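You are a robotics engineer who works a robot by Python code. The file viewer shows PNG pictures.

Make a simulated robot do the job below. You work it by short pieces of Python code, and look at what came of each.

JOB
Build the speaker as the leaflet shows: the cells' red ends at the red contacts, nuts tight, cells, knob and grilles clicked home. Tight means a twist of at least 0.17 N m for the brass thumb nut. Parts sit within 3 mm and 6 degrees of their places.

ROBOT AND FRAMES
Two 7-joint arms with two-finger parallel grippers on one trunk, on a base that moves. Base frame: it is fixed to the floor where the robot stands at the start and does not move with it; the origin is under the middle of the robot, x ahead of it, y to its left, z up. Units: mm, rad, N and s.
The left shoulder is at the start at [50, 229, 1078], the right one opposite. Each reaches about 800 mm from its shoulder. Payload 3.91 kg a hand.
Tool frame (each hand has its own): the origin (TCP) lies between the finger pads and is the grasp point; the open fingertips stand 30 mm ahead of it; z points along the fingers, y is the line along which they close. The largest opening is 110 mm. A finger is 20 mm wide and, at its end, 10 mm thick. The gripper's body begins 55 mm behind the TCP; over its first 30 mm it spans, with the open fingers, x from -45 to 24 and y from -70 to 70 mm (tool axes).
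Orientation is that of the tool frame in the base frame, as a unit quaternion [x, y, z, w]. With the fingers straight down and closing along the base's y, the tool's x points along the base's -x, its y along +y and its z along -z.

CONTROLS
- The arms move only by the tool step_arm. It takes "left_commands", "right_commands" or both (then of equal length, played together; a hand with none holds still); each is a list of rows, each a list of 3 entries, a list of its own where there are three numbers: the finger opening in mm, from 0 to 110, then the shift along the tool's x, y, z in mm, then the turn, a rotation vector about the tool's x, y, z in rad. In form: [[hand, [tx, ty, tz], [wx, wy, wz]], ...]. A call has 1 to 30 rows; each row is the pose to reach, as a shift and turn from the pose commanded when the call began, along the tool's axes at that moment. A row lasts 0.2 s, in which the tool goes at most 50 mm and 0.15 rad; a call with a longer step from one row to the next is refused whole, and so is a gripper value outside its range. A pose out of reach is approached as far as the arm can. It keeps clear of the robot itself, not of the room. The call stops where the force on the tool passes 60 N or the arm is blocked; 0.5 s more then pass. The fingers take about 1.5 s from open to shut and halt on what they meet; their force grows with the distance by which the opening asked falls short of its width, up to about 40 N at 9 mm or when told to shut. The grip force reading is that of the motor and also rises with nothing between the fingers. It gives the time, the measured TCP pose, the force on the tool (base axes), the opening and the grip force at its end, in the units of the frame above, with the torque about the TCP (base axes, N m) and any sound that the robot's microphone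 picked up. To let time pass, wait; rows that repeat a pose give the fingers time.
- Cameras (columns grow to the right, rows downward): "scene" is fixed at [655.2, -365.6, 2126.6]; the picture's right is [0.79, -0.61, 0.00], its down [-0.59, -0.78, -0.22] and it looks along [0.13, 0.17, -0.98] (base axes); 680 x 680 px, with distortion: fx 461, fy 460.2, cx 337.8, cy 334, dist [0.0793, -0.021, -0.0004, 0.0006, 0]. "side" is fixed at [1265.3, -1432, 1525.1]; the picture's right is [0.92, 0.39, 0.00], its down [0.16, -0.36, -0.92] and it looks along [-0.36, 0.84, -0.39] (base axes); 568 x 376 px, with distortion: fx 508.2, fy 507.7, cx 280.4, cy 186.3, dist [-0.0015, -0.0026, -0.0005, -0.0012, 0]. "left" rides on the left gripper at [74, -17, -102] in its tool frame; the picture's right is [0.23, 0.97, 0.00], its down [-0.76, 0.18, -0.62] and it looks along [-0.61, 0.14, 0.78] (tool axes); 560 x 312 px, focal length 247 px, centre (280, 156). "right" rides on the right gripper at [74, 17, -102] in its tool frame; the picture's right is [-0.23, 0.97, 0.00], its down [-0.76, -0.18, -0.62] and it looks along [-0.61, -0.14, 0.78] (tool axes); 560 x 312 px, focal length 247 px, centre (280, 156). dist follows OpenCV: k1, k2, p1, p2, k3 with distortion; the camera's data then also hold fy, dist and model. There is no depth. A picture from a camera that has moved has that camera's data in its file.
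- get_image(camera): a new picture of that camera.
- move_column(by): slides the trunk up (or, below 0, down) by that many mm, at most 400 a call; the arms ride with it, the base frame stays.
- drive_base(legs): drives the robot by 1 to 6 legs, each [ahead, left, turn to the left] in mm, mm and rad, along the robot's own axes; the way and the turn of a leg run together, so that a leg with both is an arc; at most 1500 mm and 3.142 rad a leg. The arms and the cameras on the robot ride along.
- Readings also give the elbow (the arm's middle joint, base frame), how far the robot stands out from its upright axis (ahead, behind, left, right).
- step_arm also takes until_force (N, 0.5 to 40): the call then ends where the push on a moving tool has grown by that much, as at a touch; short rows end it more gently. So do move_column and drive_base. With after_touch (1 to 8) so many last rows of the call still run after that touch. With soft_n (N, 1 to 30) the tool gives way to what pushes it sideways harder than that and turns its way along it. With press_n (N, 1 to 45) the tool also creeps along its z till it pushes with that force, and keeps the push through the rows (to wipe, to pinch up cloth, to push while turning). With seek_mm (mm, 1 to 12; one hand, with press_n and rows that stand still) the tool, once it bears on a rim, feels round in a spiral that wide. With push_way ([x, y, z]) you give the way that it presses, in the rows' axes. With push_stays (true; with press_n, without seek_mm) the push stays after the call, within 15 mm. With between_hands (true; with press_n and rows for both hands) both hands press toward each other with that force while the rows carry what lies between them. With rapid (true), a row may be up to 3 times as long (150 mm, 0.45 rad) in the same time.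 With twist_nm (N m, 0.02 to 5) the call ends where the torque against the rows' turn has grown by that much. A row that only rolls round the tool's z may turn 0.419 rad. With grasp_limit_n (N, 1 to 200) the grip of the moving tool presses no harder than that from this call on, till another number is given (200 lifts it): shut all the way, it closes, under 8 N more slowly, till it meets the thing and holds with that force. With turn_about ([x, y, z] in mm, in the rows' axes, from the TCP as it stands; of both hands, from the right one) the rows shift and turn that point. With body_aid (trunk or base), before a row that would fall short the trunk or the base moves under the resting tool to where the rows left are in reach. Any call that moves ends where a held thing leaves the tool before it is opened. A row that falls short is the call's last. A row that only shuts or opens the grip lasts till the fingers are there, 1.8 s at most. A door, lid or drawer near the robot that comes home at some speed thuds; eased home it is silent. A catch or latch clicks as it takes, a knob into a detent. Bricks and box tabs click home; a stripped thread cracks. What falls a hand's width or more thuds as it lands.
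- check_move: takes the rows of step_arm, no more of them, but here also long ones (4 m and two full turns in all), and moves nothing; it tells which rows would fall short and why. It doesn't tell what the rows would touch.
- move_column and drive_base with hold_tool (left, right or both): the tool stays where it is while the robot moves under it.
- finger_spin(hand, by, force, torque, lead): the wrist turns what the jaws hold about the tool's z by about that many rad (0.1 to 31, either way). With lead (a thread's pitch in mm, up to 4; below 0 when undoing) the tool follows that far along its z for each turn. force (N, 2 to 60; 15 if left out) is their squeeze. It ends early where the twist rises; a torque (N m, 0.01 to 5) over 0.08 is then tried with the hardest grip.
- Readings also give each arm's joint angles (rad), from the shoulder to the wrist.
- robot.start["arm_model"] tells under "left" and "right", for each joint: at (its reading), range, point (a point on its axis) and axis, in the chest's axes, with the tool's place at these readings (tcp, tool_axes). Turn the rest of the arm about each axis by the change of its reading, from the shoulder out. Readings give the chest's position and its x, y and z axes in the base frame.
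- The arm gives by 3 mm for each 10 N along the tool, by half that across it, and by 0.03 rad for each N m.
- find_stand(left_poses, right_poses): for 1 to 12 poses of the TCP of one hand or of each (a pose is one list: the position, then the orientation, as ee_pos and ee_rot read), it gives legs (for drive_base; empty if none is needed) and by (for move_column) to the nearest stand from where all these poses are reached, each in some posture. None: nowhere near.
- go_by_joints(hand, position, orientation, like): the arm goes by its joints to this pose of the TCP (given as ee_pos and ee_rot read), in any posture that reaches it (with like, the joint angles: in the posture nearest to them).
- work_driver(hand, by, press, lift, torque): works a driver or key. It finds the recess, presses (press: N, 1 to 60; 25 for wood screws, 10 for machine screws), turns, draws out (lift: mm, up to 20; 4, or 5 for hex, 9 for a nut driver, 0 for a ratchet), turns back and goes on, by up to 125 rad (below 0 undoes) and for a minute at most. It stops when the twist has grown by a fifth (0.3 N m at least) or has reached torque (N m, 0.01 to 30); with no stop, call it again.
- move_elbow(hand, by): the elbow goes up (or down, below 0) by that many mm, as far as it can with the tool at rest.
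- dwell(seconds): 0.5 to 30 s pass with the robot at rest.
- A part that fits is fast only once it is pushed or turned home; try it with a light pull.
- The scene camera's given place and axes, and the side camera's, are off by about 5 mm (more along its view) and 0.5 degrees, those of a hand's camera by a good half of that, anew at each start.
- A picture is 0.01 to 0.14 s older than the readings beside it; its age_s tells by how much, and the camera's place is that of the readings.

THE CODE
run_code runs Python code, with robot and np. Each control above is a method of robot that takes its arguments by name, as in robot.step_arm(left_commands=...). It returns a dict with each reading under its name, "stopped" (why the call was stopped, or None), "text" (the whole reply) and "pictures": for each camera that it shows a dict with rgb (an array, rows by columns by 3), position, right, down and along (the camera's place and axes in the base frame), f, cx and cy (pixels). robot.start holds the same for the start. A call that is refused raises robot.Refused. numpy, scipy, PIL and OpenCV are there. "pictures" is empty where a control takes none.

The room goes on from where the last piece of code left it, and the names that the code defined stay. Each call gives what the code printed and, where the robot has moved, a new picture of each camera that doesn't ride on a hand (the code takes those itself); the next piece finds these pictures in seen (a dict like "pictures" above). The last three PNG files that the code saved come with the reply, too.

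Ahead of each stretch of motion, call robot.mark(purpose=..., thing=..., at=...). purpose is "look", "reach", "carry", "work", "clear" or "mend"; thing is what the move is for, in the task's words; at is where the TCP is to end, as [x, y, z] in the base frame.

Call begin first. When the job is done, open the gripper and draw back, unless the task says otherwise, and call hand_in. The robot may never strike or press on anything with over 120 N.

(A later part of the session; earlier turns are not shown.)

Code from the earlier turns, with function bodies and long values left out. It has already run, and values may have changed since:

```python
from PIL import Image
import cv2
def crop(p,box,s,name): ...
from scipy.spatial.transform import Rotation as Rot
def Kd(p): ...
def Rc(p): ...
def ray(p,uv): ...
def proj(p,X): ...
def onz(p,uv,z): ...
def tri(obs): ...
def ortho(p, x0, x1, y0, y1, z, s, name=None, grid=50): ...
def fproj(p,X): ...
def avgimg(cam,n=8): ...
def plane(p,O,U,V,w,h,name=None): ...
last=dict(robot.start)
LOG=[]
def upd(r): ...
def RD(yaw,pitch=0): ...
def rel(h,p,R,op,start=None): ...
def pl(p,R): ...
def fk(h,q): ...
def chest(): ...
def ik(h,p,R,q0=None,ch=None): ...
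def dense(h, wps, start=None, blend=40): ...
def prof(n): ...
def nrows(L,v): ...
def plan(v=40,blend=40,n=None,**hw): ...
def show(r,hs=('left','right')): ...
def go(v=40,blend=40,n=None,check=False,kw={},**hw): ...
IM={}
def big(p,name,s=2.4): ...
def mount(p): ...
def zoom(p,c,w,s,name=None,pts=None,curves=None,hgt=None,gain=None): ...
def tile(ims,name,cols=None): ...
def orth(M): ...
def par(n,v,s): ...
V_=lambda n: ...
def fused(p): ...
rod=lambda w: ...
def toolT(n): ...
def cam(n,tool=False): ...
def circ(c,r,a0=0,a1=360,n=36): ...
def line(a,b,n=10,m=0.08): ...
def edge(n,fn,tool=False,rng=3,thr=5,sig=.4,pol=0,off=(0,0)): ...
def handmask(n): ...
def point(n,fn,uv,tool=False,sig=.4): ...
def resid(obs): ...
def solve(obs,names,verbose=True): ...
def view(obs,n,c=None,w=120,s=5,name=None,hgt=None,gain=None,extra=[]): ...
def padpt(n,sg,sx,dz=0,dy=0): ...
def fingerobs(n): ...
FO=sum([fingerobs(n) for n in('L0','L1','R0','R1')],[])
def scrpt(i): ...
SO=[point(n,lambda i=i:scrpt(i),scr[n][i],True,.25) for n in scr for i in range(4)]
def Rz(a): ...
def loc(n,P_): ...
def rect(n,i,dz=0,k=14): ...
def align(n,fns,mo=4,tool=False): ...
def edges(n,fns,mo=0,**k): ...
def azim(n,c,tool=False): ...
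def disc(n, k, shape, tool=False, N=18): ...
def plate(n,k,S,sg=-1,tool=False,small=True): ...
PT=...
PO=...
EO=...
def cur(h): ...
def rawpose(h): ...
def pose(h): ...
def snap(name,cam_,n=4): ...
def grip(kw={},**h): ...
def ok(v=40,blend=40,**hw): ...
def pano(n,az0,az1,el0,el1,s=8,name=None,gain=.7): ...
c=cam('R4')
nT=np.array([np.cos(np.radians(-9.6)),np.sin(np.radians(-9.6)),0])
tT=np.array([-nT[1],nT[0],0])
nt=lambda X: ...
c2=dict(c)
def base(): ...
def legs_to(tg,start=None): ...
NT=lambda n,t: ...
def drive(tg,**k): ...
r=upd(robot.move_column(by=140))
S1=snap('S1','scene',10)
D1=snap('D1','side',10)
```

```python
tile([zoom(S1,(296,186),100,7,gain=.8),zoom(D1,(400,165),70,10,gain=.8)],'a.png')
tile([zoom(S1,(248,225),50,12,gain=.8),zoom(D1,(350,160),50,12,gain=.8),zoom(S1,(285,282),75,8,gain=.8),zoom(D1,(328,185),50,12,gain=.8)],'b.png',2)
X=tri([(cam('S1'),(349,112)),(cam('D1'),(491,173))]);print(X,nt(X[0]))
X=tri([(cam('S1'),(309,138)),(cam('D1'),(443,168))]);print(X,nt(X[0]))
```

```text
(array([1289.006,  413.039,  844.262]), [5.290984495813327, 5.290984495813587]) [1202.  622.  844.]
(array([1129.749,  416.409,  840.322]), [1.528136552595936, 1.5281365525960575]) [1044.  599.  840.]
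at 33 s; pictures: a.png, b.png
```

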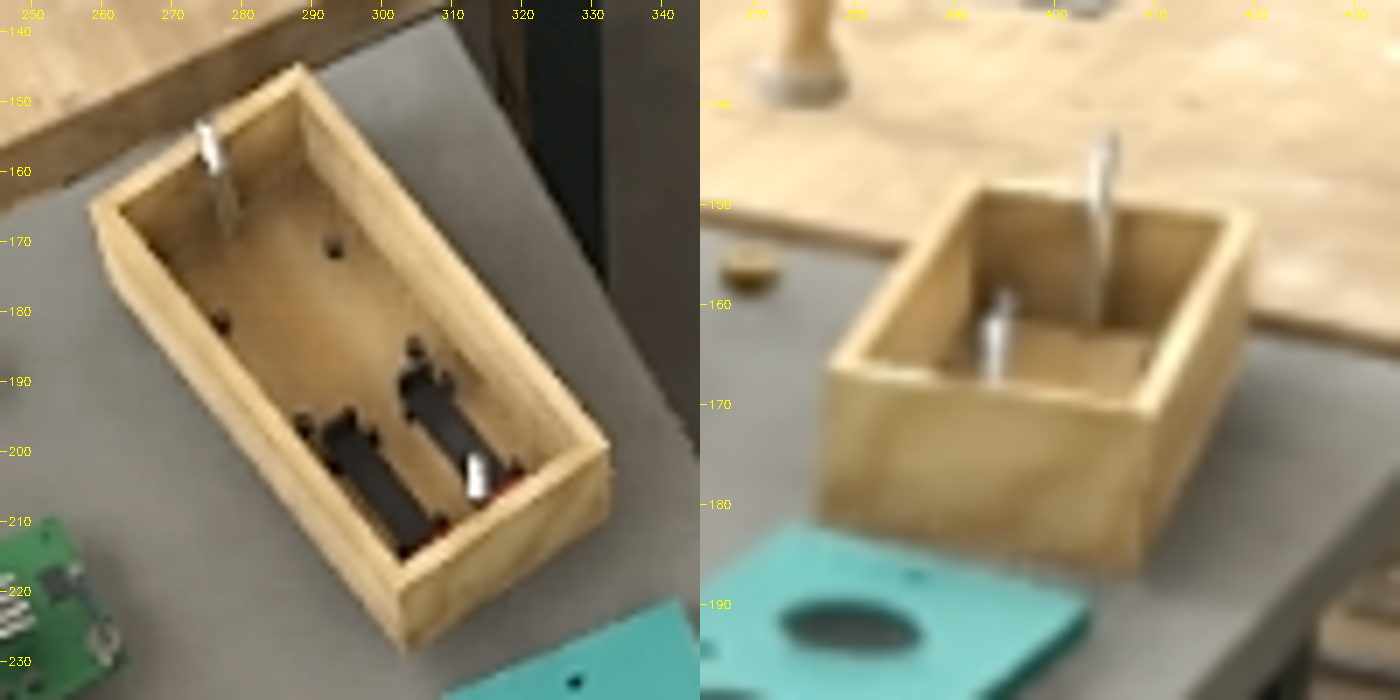

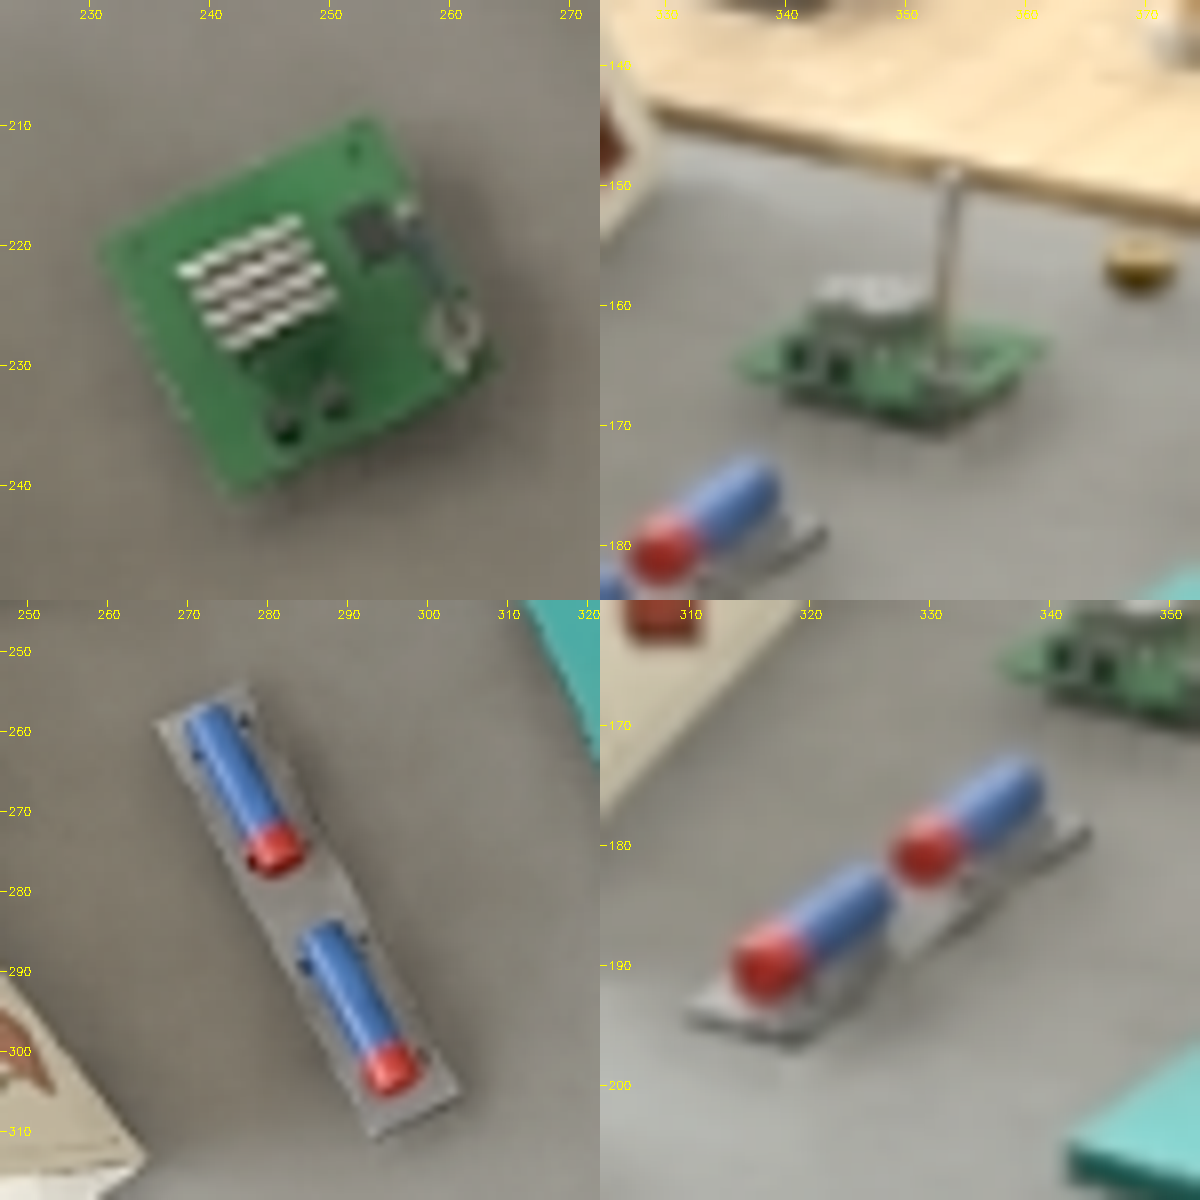

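```python
cs,cd=cam('S1'),cam('D1')
for n,a,b in[('c1',(288.3,144.5),(420,150.7)),('c2',(258,165),(391.7,148)),('c3',(302.5,219.5),(377,166.3)),('c4',(332.7,199),(410,170.7)),('studfar',(274.7,153.7),(405.2,143)),('studnear',(313.3,201.3),(394.7,158.7)),('shaft',(256.1,217),(353.7,148.7)),('hs',(244,223),(347,158.8)),('bd',(263.8,229.8),(352.5,169)),('bd2',(241.5,240.7),(336,165.7)),('bd3',(253.5,209),(362.3,163.3)),('cell1red',(281.8,277),(329.5,180.7)),('cell2red',(296.3,304),(316.5,190.3)),('nutL',(240,187.5),(369.5,156))]:
    print(n,tri([(cs,a),(cd,b)]))
for uv in[(293.2,171),(277,181.5),(304.7,185.3),(288.5,196),(305.5,189.5),(294,196.5)]:print(onz(cs,uv,858))
```

```text
c1 (array([1043.899,  397.87 ,  902.352]), [3.070097631708698, 3.0700976317086326])
c2 (array([937.378, 403.146, 895.542]), [1.116192994541236, 1.1161929945414795])
c3 (array([935.606, 181.642, 901.018]), [3.5425430141906253, 3.5425430141906498])
c4 (array([1044.572,  180.189,  902.25 ]), [1.6582102465088269, 1.6582102465090705])
studfar (array([988.605, 382.299, 928.759]), [1.4138229012269852, 1.4138229012273555])
studnear (array([987.948, 195.196, 930.934]), [1.3554009794819604, 1.3554009794816269])
shaft (array([831.221, 256.046, 925.376]), [2.7661132662457733, 2.766113266245705])
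hs (array([799.847, 290.11 , 870.782]), [2.994258691516024, 2.9942586915160536])
bd (array([835.309, 246.298, 852.073]), [4.053996124009864, 4.053996124009685])
bd2 (array([765.825, 261.252, 847.952]), [1.154488202603456, 1.1544882026034806])
bd3 (array([850.926, 320.695, 850.184]), [2.9890853750453346, 2.9890853750454105])
cell1red (array([794.074,  94.522, 856.9  ]), [0.376312713605035, 0.3763127136049639])
cell2red (array([779.568,   3.642, 855.767]), [0.2176914554317076, 0.21769145543169208])
nutL (array([858.327, 400.128, 853.691]), [3.2385628145556513, 3.238562814555549])
[1020.51   346.691  858.   ]
[960.98  348.291 858.   ]
[1020.175  287.681  858.   ]
[960.598 289.031 858.   ]
[1013.891  275.165  858.   ]
[972.786 277.731 858.   ]
at 33 s; pictures: none, as the robot has not moved
```

```python
robot.mark(purpose='carry',thing='grille and driver',at=[835,-85,873])
drive([(NT(1000,-2215),35),(NT(1760,-1600),85),(NT(1760,-700),100),(NT(1470,200),150)])
snap('L7','left');snap('S2','scene');snap('D2','side')
big(IM['L7'],'a.png',2)
```

```text
[[454.27, -364.87, 0.26], [868.64, -514.12, 0.87], [882.52, -189.2, 0.26], [871.85, -439.26, 0.87]]
t 50.2 stopped: None
  left [1178.897  -12.268 1161.113] yaw 143.03 z [-0.339  0.253 -0.906] F [0.3, -0.3, 0.6] T [-0.02, -0.01, -0.01] op 52.3 g 39.3 
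     q [2.07, 0.744, -1.641, 2.267, -1.55, 1.485, -1.702] elb [1118.4, -333.7, 1333.5]
  right [1552.121  533.033 1162.877] yaw 70.57 z [ 0.199  0.538 -0.819] F [0.3, -0.7, -0.6] T [0.0, 0.01, 0.03] op 56.1 g 40.3 
     q [2.248, 1.588, -1.899, 2.009, -2.075, 1.97, -1.574] elb [1793.6, 379.6, 1220.7]
  * cut short leg 2, 4
base [1564.1 -112.2] 148.1154833115558 nt [1561.  150.    0.] [1564.1, -111.2, 2.586] [405.0, 295.0, 485.0, 598.0] [-437.0, 66.0]
at 50 s; pictures: scene, side, a.png
```

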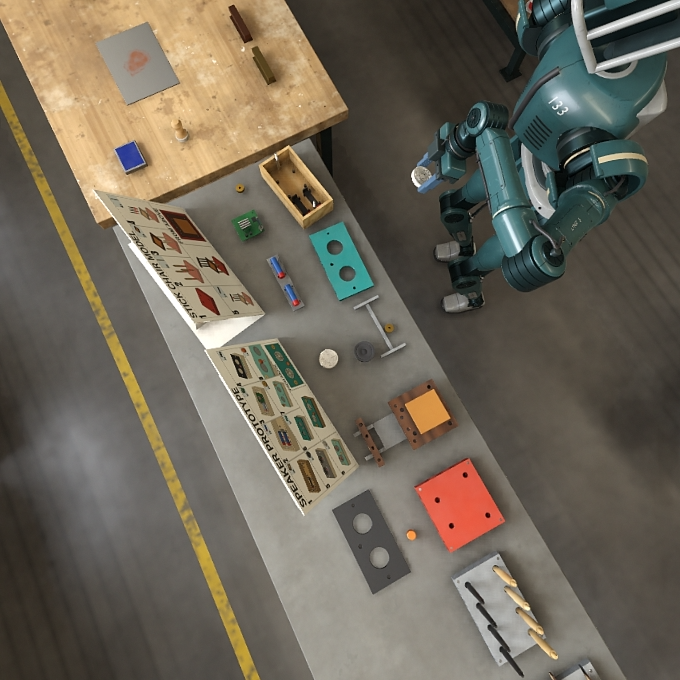

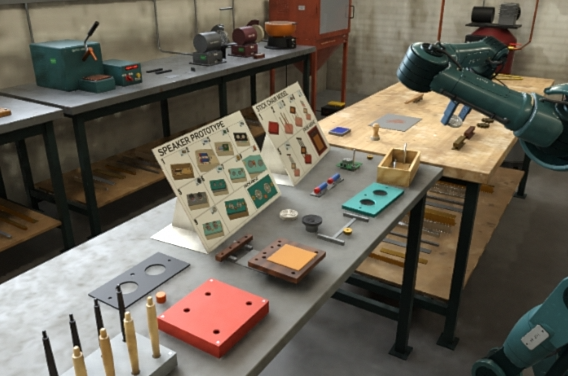

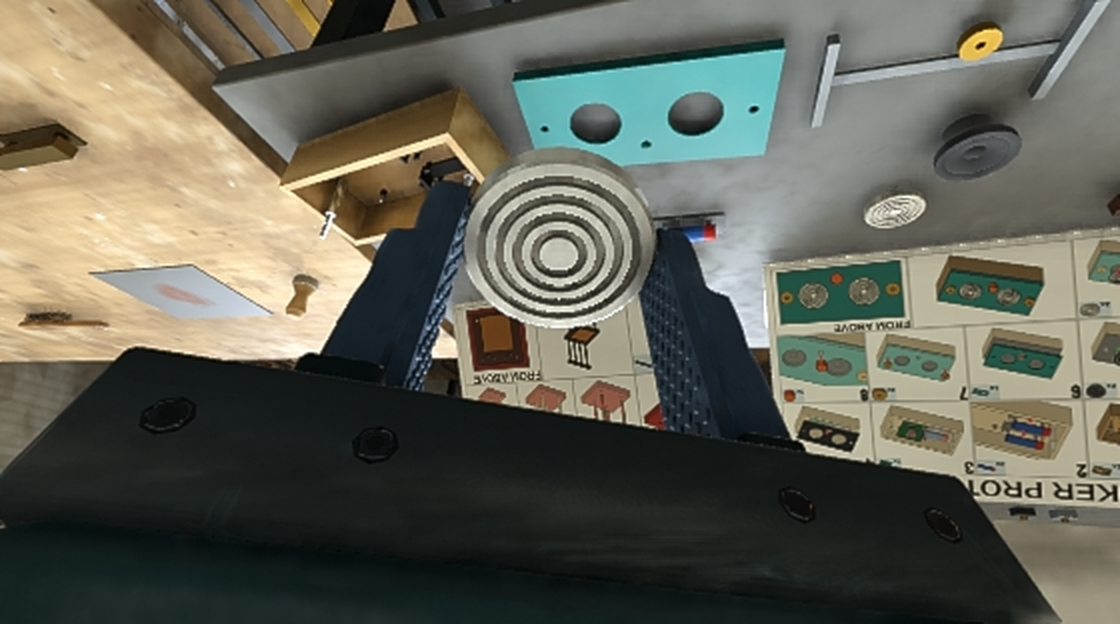

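```python
print(LOG[-1]['text'][:200], '...', [l for l in LOG[-1]['text'].split('\n') if 'cut' in l])
O=np.array([497,-446,1100.]);U=np.array([31,418,0.]);Vv=np.array([150,-10,-259.])
plane(cam('L7'),O,U,Vv,1240,900,'a.png')
def onplane(c,uv,ax,val): o,v=ray(c,uv);return o+v*(val-o[ax])/v[ax]
c=cam('R1',True)
for uv in[(346,93),(358,90.5),(366,96),(376,113),(387,113),(393,118),(412,145),(432,173)]:print(uv,onplane(c,uv,0,9.7))
for uv in[(213,121.3),(202,123),(196,133),(189,149),(178,154),(172,168),(160,195),(147,215)]:print(uv,onplane(c,uv,0,9.7))
b,h=base();Rb=Rz(np.degrees(h))
for nm,a,d in[('kneeL',(462,272),(530,345))]:
    X=tri([(cs,a),(cd,d)]);print(X,(X[0]-np.r_[b,0])@Rb)
for uv,z in[((441,304),30),((434,251),30),((448,272),450),((440,205),450),((518,180),950)]:print(uv,(onz(cs,uv,z)-np.r_[b,0])@Rb)
zoom(IM['R1'],(290,150),320,4,'b.png',hgt=150)
```

```text
time_s: 50.2
left_ee_pos: [1180.0, -12.1, 1160.3]
left_ee_rot: [0.926, -0.309, -0.206, -0.068]
left_force: [0.3, -0.3, 0.6]
left_ft_torque: [-0.02, -0.01, -0.01]
left_opening: 52.3
left_grip_force: 39 ... ['cut short: leg 2, 4']
(346, 93) [ 9.7   40.51  29.592]
(358, 90.5) [ 9.7   47.215 29.535]
(366, 96) [ 9.7   49.419 21.235]
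(376, 113) [ 9.7   49.091  2.521]
(387, 113) [ 9.7   53.569  0.647]
(393, 118) [ 9.7   54.53  -4.431]
(412, 145) [  9.7    54.409 -25.276]
(432, 173) [  9.7    54.401 -41.346]
(213, 121.3) [  9.7   -40.513  29.496]
(202, 123) [  9.7   -48.029  30.341]
(196, 133) [  9.7   -48.901  19.301]
(189, 149) [  9.7   -48.426   3.462]
(178, 154) [  9.7   -53.914   0.697]
(172, 168) [  9.7   -53.11  -10.799]
(160, 195) [  9.7   -52.063 -28.948]
(147, 215) [  9.7   -53.444 -39.502]
(array([1409.487, -161.357,  555.305]), [54.85011302227899, 54.850113022278975]) [105.319 123.408 555.305]
(441, 304) [107.11  134.871  30.   ]
(434, 251) [ 103.74  -131.872   30.   ]
(448, 272) [168.999 123.942 450.   ]
(440, 205) [ 161.654 -154.221  450.   ]
(518, 180) [ 80.972  48.522 950.   ]
at 50 s; pictures: a.png, b.png
```

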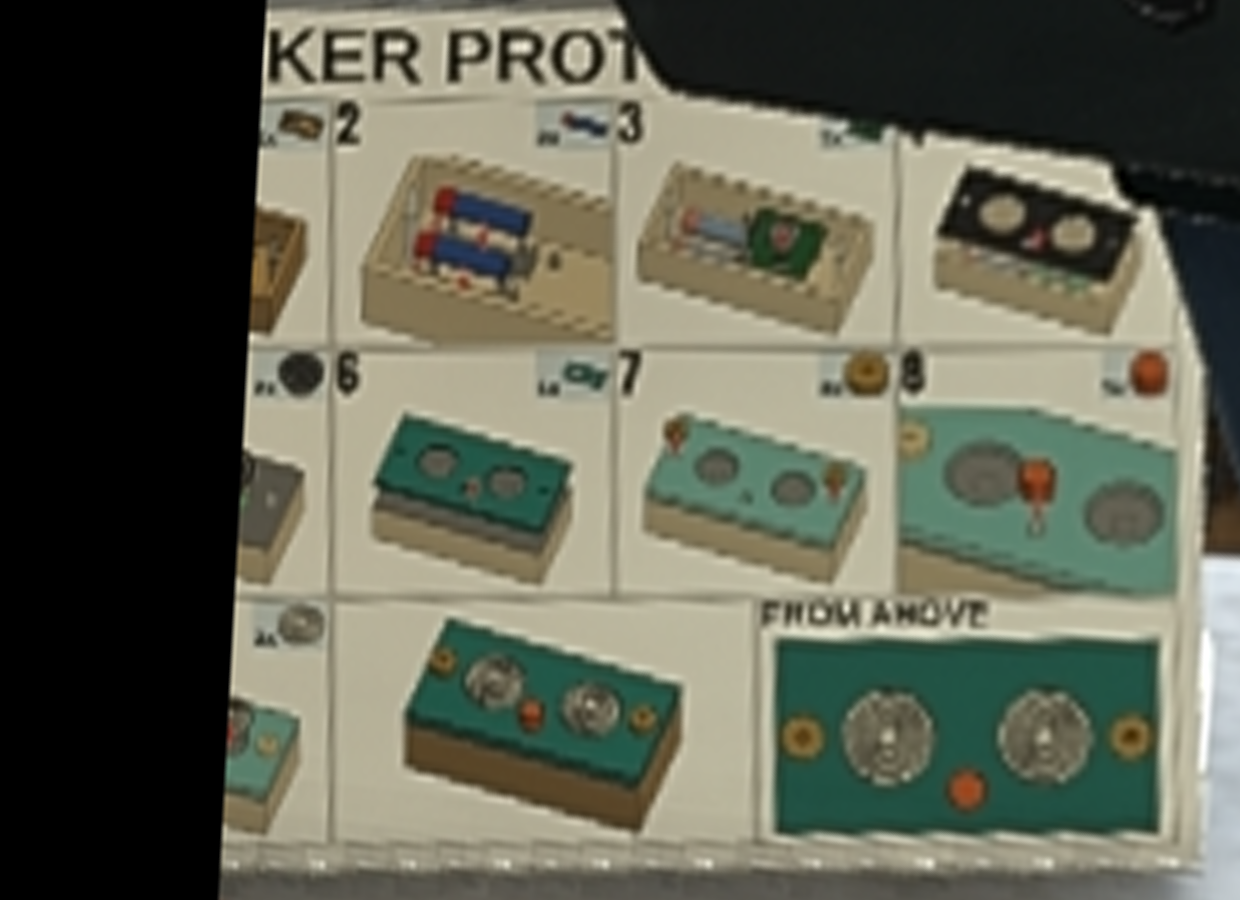

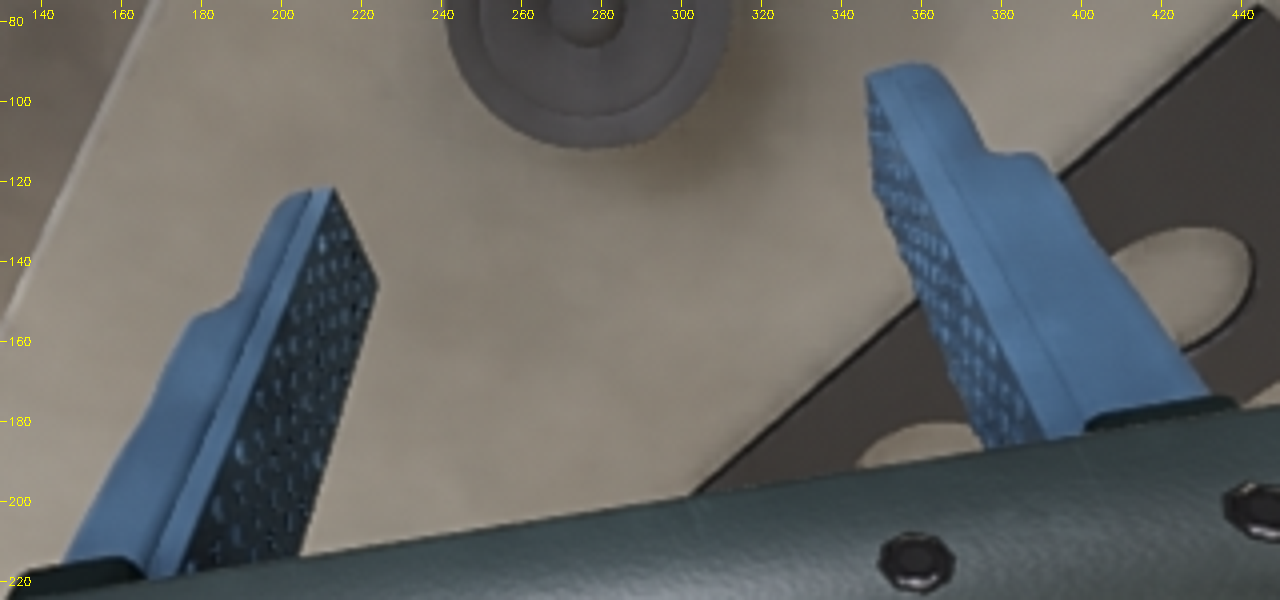

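```python
def CH(x,y,h,z=1217): return np.array([x,y,z],float),Rot.from_euler('z',h,degrees=True)
ch=CH(1327,49,150)
q=last['left_joint angles']
for nm,p,y in[('set',[835,-85,873],190),('cell',[785,35,882],260),('up',[970,244,960],269),('hold',[970,244,882],269),('hold2',[1010,244,882],269),('cell',[800,127,882],260),('board',[803,289,888],168),('bplace',[990,320,894],179),('far',[990,335,935],179),('drv1',[845,-222,898],179),('nut',[945,-208,872],200)]:
    q,e,el=ik('left',p,RD(y),q,ch);print(nm,q,round(e,1),el)
q=last['left_joint angles']
for nm,p,y in[('set',[835,-85,873],140),('cell',[785,35,882],80),('hold',[970,244,882],89)]:
    q,e,el=ik('left',p,RD(y),q,ch);print(nm,q,round(e,1),el)
q=last['right_joint angles']
for nm,p,y in[('park',[1100,480,1020],150),('far',[990,335,935],179),('nutL',[858,400,872],160),('cover',[965,38,875],170),('cover',[965,38,875],-10)]:
    q,e,el=ik('right',p,RD(y),q,ch);print(nm,q,round(e,1),el)
ortho(cs,650,1150,-300,450,848,1.7,'a.png',50)
```

```text
set [ 1.554  1.302 -2.083  1.972 -1.799  1.091 -1.715] 0.0 [ 936.238 -329.518 1205.552]
cell [ 1.511  0.905 -1.955  1.663 -1.654  1.146 -0.439] 0.0 [ 875.303 -223.01  1197.158]
up [ 1.61   0.28  -1.828  1.739 -1.574  1.322  0.39 ] 0.0 [ 873.005  -30.883 1223.862]
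hold [ 1.475  0.241 -1.922  1.651 -1.701  1.208  0.386] 0.0 [ 878.484  -20.928 1180.904]
hold2 [ 1.468  0.194 -1.927  1.728 -1.738  1.219  0.517] 0.0 [ 883.973   -7.368 1178.575]
cell [ 1.493  0.642 -1.923  1.521 -1.617  1.17  -0.322] 0.0 [ 860.278 -142.895 1189.964]
board [ 1.418  0.105 -1.815  0.875 -1.522  1.274 -2.046] 0.0 [ 897.614   17.214 1164.865]
bplace [ 1.443  0.009 -1.845  1.372 -1.646  1.277 -1.243] 0.0 [ 911.648   43.504 1172.158]
far [ 1.505 -0.019 -1.789  1.348 -1.587  1.345 -1.26 ] 0.0 [ 914.57    51.953 1192.498]
drv1 [ 1.368  1.734 -1.839  2.004 -1.748  1.134 -2.331] 0.0 [1042.233 -407.845 1218.101]
nut [ 1.323  1.858 -2.027  2.302 -2.025  1.023 -1.711] 0.0 [1079.074 -421.489 1225.731]
set [ 1.583  1.297 -2.117  1.972 -1.795  1.082 -2.586] 0.0 [ 935.316 -328.582 1207.843]
cell [ 1.892  0.691 -2.566  1.868 -1.831  0.763 -3.002] 52.0 [ 867.999 -168.924 1278.617]
hold [ 1.71   0.114 -2.217  1.651 -1.458  0.936 -2.753] 0.0 [ 892.29    13.029 1248.059]
park [ 1.771  1.047 -1.836  2.    -1.518  1.447 -2.205] 0.0 [1380.878  581.149 1246.001]
far [ 1.558  0.465 -1.848  1.744 -1.632  1.294 -2.358] 0.0 [1211.604  520.548 1207.971]
nutL [ 1.376  0.109 -1.792  0.812 -1.547  1.262 -2.595] 0.0 [1142.415  436.455 1152.575]
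cover [ 1.33  -0.369 -1.862  1.267 -1.73   1.314 -1.801] 0.0 [1097.143  296.247 1144.136]
cover [ 2.013 -0.401 -2.515  1.701 -2.862 -0.168 -3.002] 114.5 [1106.394  288.4   1322.397]
at 50 s; pictures: a.png
```

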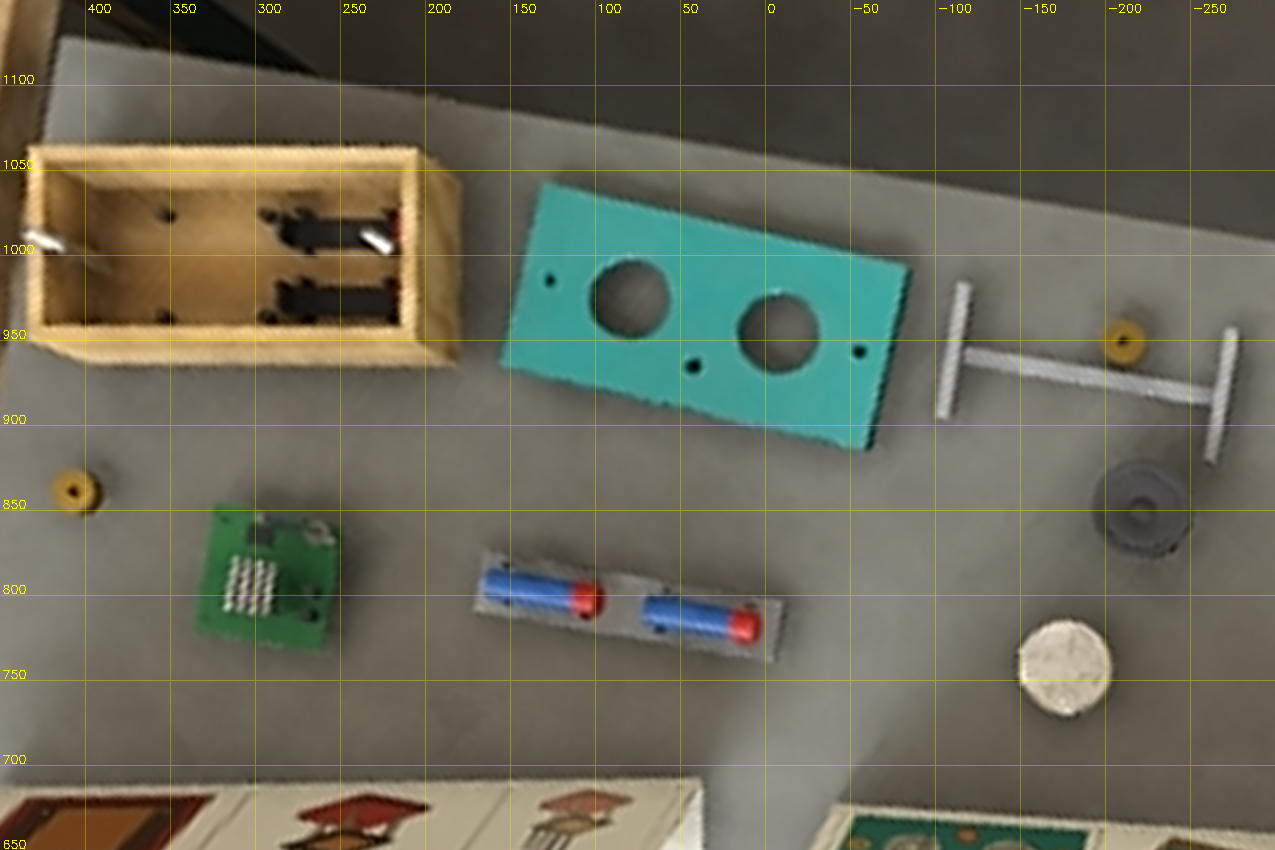

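```python
robot.mark(purpose='carry',thing='grille',at=[865,75,873])
r=drive([((1327,49),150)])
if not r['stopped']:
    snap('L8','left')
    W=dict(left=[([865,75,960],RD(185),40),([865,75,881],RD(190),40)])
    if ok(**W):
        go(blend=80,**W);snap('L9','left')
        tile([zoom(IM[n],(280,156),560,2,hgt=312,gain=.8) for n in('L8','L9')],'a.png',1)
```

```text
[[286.26, -16.35, 0.03]]
t 52.6 stopped: None
  left [ 935.791  143.433 1160.626] yaw 144.44 z [-0.344  0.242 -0.907] F [-0.4, 0.0, -0.8] T [-0.01, 0.01, -0.01] op 52.3 g 40.0 
     q [2.07, 0.745, -1.641, 2.267, -1.55, 1.485, -1.702] elb [883.7, -179.1, 1332.0]
  right [1296.488  697.505 1161.993] yaw 72.08 z [ 0.185  0.541 -0.82 ] F [-0.1, 0.2, -0.2] T [-0.02, -0.01, 0.0] op 56.1 g 40.4 
     q [2.248, 1.588, -1.899, 2.009, -2.075, 1.97, -1.574] elb [1542.7, 553.9, 1220.8]
base [1324.9   52.9] 149.52951843543505 nt [1298.  273.    0.] [1327.6, 50.2, 2.605] [406.0, 295.0, 484.0, 598.0] [-437.0, 66.0]
12 rows; every row is in reach
t 55.4 stopped: None
  left [867.2    76.474 880.854] yaw -170.18 z [ 0.    -0.004 -1.   ] F [1.0, -0.7, -0.1] T [0.01, -0.03, -0.01] op 52.3 g 40.3 
     q [1.508, 0.841, -1.981, 1.906, -1.773, 1.161, -1.323] elb [866.2, -197.5, 1194.0]
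  * left joints allow a turn about the tool's z of [1.571, -4.363]
at 55 s; pictures: scene, side, a.png
```

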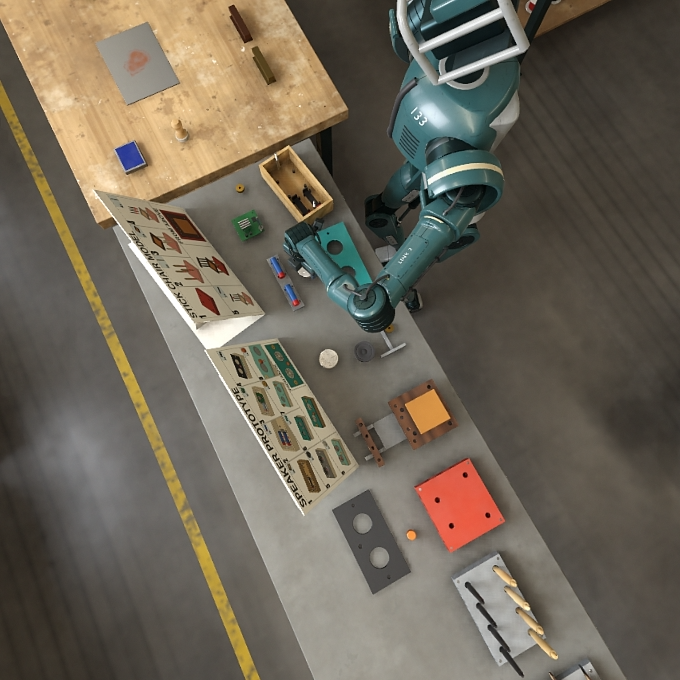

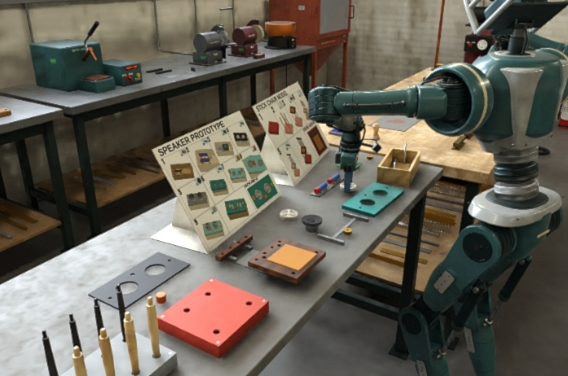

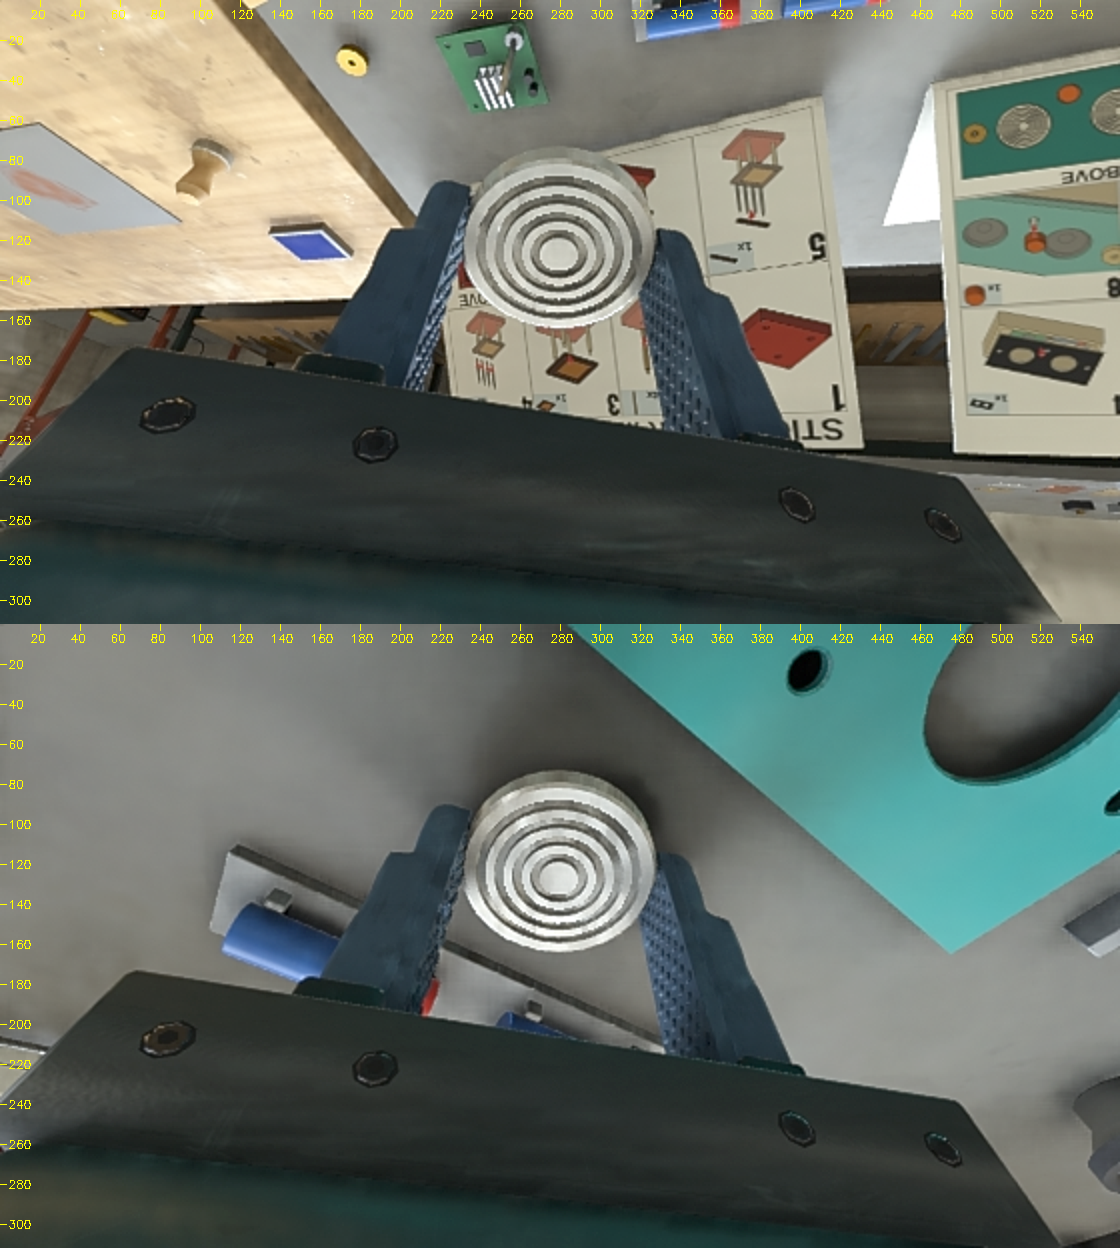

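```python
def touch(h,dz,op,f=4,step=2.5,dxy=(0,0),**k):
    p,R=pose(h);n=max(1,int(np.ceil(abs(dz)/step)))
    rows=[rel(h,p+np.array([dxy[0],dxy[1],0])*min(1,(i+1)/min(n,2))+[0,0,dz*(i+1)/n],R,op) for i in range(n)]
    r=upd(robot.step_arm(**{h+'_commands':rows},until_force=f,**k));show(r,(h,));return r
r=touch('left',-11,40,3)
if pose('left')[0][2]<875:
    robot.mark(purpose='clear',thing='grille',at=[867,76,910])
    grip(left=66)
    robot.mark(purpose='reach',thing='first cell',at=[799,127,925])
    p,R=pose('left')
    go(v=45,blend=30,left=[(p+[0,0,40],R,66),([799,127,930],RD(261),34)])
    snap('L10','left');big(IM['L10'],'a.png')
```

```text
t 57.0 stopped: stopped in row 5 (left hand): the force on the tool changed by as much as was asked; the commanded pose now lies on the row's line, as far along as the tool got
  left [863.495  75.141 872.652] yaw -170.13 z [-0.001 -0.004 -1.   ] F [1.0, 0.3, 0.0] T [0.02, -0.01, 0.0] op 52.3 g 40.6 
     q [1.491, 0.838, -1.984, 1.885, -1.785, 1.147, -1.332] elb [865.4, -195.8, 1191.5]
  * left joints allow a turn about the tool's z of [1.571, -4.363]
  * stopped in row 5 (left hand) the force on the tool changed by as much as was asked; the commanded pose now lies on the row's line, as far along as the tool got
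t 57.6 stopped: None
  left [863.395  75.191 872.702] yaw -170.13 z [-0.001 -0.005 -1.   ] F [-0.1, 0.2, 0.4] T [0.0, -0.02, 0.01] op 66.1 g 0.0 
     q [1.491, 0.838, -1.984, 1.885, -1.785, 1.147, -1.332] elb [865.4, -195.8, 1191.5]
  * left_mean force [0.38, 0.01, -0.26]
  * right_mean force [0.07, -0.14, -0.96]
  * left joints allow a turn about the tool's z of [1.571, -4.363]
t 60.7 stopped: None
  left [800.257 127.104 930.171] yaw -99.04 z [ 0.002  0.001 -1.   ] F [0.6, 0.5, 0.0] T [0.03, 0.02, 0.01] op 34.4 g 0.1 
     q [1.546, 0.714, -1.843, 1.614, -1.6, 1.283, -0.288] elb [857.5, -156.0, 1204.4]
  * left joints allow a turn about the tool's z of [2.618, -3.316]
at 61 s; pictures: scene, side, a.png
```

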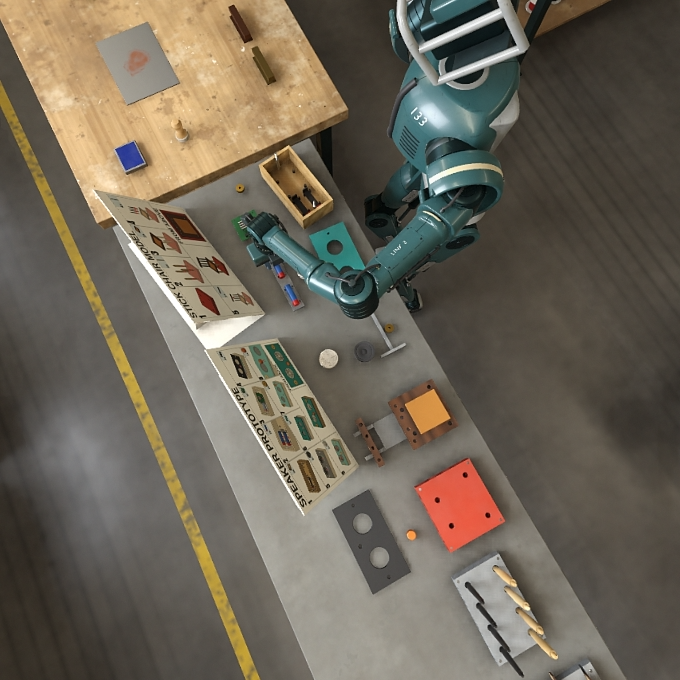

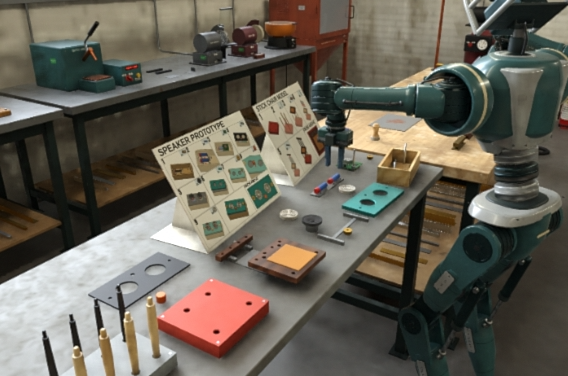

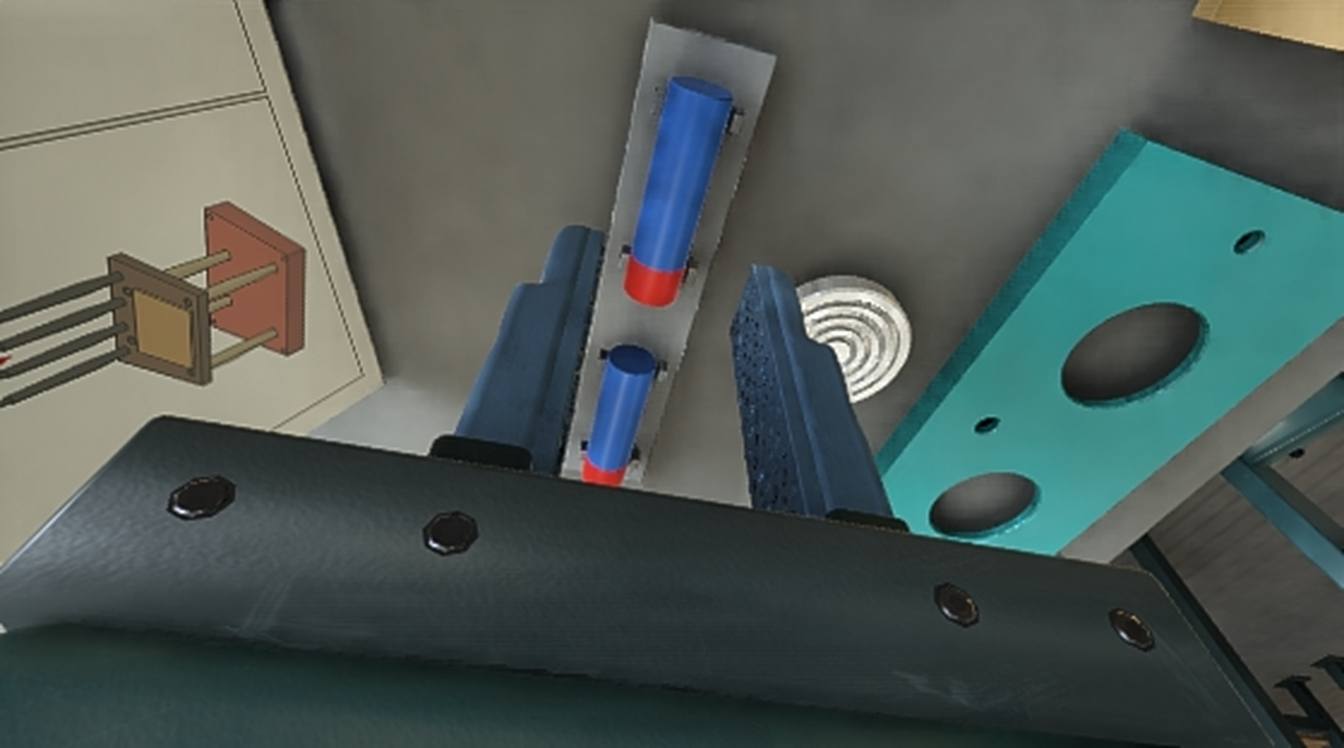

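```python
def axis_of(k):
    v=V_(k);return Rz(v[3])@np.array([0,np.cos(np.radians(v[4])),np.sin(np.radians(v[4]))])
def cyl(n,k,S='cellS',tool=False,band=True,sgn=1):
    # lying cylinder, +axis = blue end
    def frame():
        a=axis_of(k);c=V_(k)[:3];d=o-c;d=d-a*(d@a);D=np.linalg.norm(d);u=d/D;return c,a,u,np.cross(a,u),np.arccos(V_(S)[0]/D)
    o=cam(n,tool)['position']
    def side(s):
        c,a,u,w,t=frame();r,L=V_(S)[:2];e=c+r*(np.cos(t)*u+s*np.sin(t)*w);return line(e-a*L/2,e+a*L/2,14,.05)
    def arc(pos,a0,a1):
        c,a,u,w,t=frame();g=np.radians(np.linspace(a0,a1,9));return c+a*pos+V_(S)[0]*(np.cos(g)[:,None]*u+np.sin(g)[:,None]*w)
    fs=[lambda:side(1),lambda:side(-1)];c,a,u,w,t=frame()
    for s in(-1,1):
        vis=s*((o-c)@a)>V_(S)[1]/2
        fs.append(lambda s=s,vis=vis:arc(s*V_(S)[1]/2,*((115,245) if vis else(-65,65))))
    if band: fs.append(lambda:arc(-V_(S)[1]/2+V_(S)[2],-60,60))
    return fs
par('cellS',[9,65,14],[.5,2,3]);par('cell1',[799.2,126.6,856,-9,0],[10,10,10,5,.05]);par('cell2',[784.7,35.7,856,-9,0],[10,10,10,5,.05])
par('cov',[964,35,852,-13,110,55],[10,10,10,5,.1,.1]);par('covS',[45,23.5,94,3.8,30,4.5,3],[.1,2,.5,1,.5,1,1]);par('covH',[12],3)
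def cover(n,k='cov',sg=-1,small=True,tool=False):
    fs=plate(n,k,'covS',sg,tool,small);cl=(cam(n,tool)['position']-V_(k)[:3])@Rz(V_(k)[3]);v=V_(k)
    vis=[cl[1]>v[4],cl[0]<-v[5],cl[1]<-v[4],cl[0]>v[5]]
    return [lambda i=i:rect(k,i) for i in range(4) if not(vis[i] and n[0]=='S')]+[lambda i=i:rect(k,i,-V_('covH')[0]) for i in range(4) if vis[i]]+fs[4:]
par('box',[990,290,900,-1,110,55],[10,10,10,5,.1,.1]);par('boxS',[6],1)
def boxf(n,k='box',inner=True):
    def inn(i):
        w=V_('boxS')[0];c=np.array([[1,1],[-1,1],[-1,-1],[1,-1],[1,1]])*[55-w,110-w];return loc(k,line([*c[i],0],[*c[i+1],0],14,.04))
    return [lambda i=i:rect(k,i) for i in range(4)]+([lambda i=i:inn(i) for i in range(4)] if inner else[])
def masked(n,P_):
    IM[n]['held']=P_
_hm=handmask
def handmask(n):
    p=IM[n]
    if 'mask' not in p:
        m=_hm(n).astype(np.uint8)
        if 'held' in p:
            m2=np.zeros_like(m);cv2.fillConvexPoly(m2,cv2.convexHull(fproj(cam(n,True),p['held']).round().astype(np.int32)),1);m|=cv2.dilate(m2,np.ones((5,5),np.uint8))
        p['mask']=m>0
    return p['mask']
for n in('L7','L8','L9'):masked(n,np.r_[circ([0,0,22],28),circ([0,0,27],28)])
EO0=EO
import time;t0=time.time()
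for it in range(3):
    mo=[6,3,0][it];E1=[]
    for n in('L10','S1'):
        for k in('cell1','cell2'):E1+=edges(n,cyl(n,k),mo,rng=2,sig=.4 if n[0]=='L' else .7)
    if it: E1+=edges('L9',cyl('L9','cell1',band=False),mo,rng=2)
    for n in('L7','L9','L10','S1','D1'):E1+=edges(n,cover(n,small=n in('L9','L10')),mo,rng=3 if it==0 else 1.8)
    for n in('L7','S1','D1'):E1+=edges(n,boxf(n),min(mo,3),rng=1.3,sig=.6)
    solve(E1,['cellS','cell1','cell2','cov','covS','covH','box','boxS','p_L7','p_L9','p_L10'],verbose=False)
solve(FO+SO+PO+EO0+E1,['left','right','scene','side','pad','scr','gr2','grS','dr2','drS','baf','bafS','p_L0','p_L1','p_R0','p_R1']+list(PT)+['cellS','cell1','cell2','cov','covS','covH','box','boxS','p_L7','p_L9','p_L10'],2)
print(time.time()-t0)
tile([view(E1,n,(280,120),560,2,hgt=240) for n in('L10','L9','L7')],'a.png',1)
```

```text
n 1705 median |res| 0.15 rms 0.44
  left [0.5887, -0.7263, 6.6786, 0.0004, 0.0017, 0.0046] +- [0.116, 0.226, 0.386, 0.001, 0.001, 0.001]
  right [-0.3985, -1.0896, -2.1095, -0.0016, -0.0013, -0.0004] +- [0.123, 0.243, 0.401, 0.001, 0.001, 0.001]
  scene [-0.8386, 4.0544, -6.1789, -0.0016, 0.0044, 0.0025] +- [3.309, 2.348, 0.896, 0.002, 0.002, 0.001]
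  side [3.3589, -3.5285, 1.6158, 0.0061, 0.0003, 0.003] +- [2.855, 2.585, 1.808, 0.002, 0.002, 0.001]
  pad [9.6578, 29.9728, 0.5088] +- [0.052, 0.293, 0.104]
  scr [22.9975, 45.6904, 25.0587, -63.5654] +- [0.206, 0.187, 0.108, 0.388]
  gr2 [440.5136, 0.6286, 851.8007] +- [0.301, 0.279, 0.818]
  grS [26.7783, 2.0069] +- [0.11, 0.435]
  dr2 [380.497, -564.8306, 872.2742] +- [0.373, 0.477, 0.844]
  drS [29.263, 3.3545] +- [0.126, 0.445]
  baf [560.9678, -618.9203, 842.2612, -9.3636, 110.3381, 55.228] +- [0.443, 0.457, 0.697, 0.084, 0.192, 0.148]
  bafS [45.0877, 24.4148, 94.1395, 3.8428, 30.8126, 4.7476, 3.3009] +- [0.142, 0.113, 0.316, 0.225, 0.699, 0.442, 0.211]
  p_L0 [0.0429, 0.0237, 0.0441, -0.0, -0.0002, 0.0] +- [0.345, 0.352, 0.385, 0.001, 0.001, 0.001]
  p_L1 [-0.2813, -0.5103, -0.122, -0.0002, 0.0001, 0.0001] +- [0.291, 0.269, 0.372, 0.001, 0.001, 0.001]
  p_R0 [-0.3278, 0.3272, 0.1847, 0.0003, 0.0003, -0.0004] +- [0.346, 0.332, 0.34, 0.001, 0.001, 0.001]
  p_R1 [0.3445, -0.1631, -0.2404, -0.0003, 0.0004, -0.0] +- [0.34, 0.345, 0.35, 0.001, 0.001, 0.001]
  f1 [486.0421, -26.025, 838.905] +- [1.334, 0.55, 2.365]
  f2 [498.6752, 36.9184, 841.2548] +- [1.338, 0.592, 2.117]
  f3 [456.458, -445.5582, 840.2333] +- [1.187, 1.263, 1.418]
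  cellS [8.74, 64.6896, 12.5402] +- [0.05, 0.157, 0.163]
  cell1 [800.7302, 129.5208, 853.9585, -9.8712, -0.0055] +- [0.271, 0.276, 0.531, 0.211, 0.05]
  cell2 [785.073, 36.6327, 854.1308, -8.7117, -0.0013] +- [0.289, 0.402, 0.672, 0.329, 0.05]
  cov [963.5242, 36.9474, 852.1746, -12.9622, 109.9501, 55.0302] +- [0.266, 0.278, 0.494, 0.071, 0.078, 0.067]
  covS [44.9493, 24.4122, 93.9705, 4.1209, 30.2711, 4.7648, 1.2692] +- [0.066, 0.078, 0.197, 0.151, 0.172, 0.146, 0.16]
  covH [12.2491] +- [0.179]
  box [992.977, 296.0446, 897.21, -0.5355, 110.001, 54.8877] +- [0.424, 0.591, 0.674, 0.209, 0.097, 0.096]
  boxS [7.1216] +- [0.283]
  p_L7 [-0.0766, -0.1693, -0.0478, -0.0004, 0.0002, -0.0007] +- [0.338, 0.334, 0.338, 0.001, 0.001, 0.001]
  p_L9 [-0.0422, 0.187, 0.136, 0.0006, 0.0003, -0.0001] +- [0.262, 0.256, 0.29, 0.001, 0.001, 0.001]
  p_L10 [0.3411, 0.2931, 0.0199, -0.0001, -0.0003, 0.0003] +- [0.268, 0.284, 0.29, 0.001, 0.001, 0.001]
71.0323417186737
at 61 s; pictures: a.png
```

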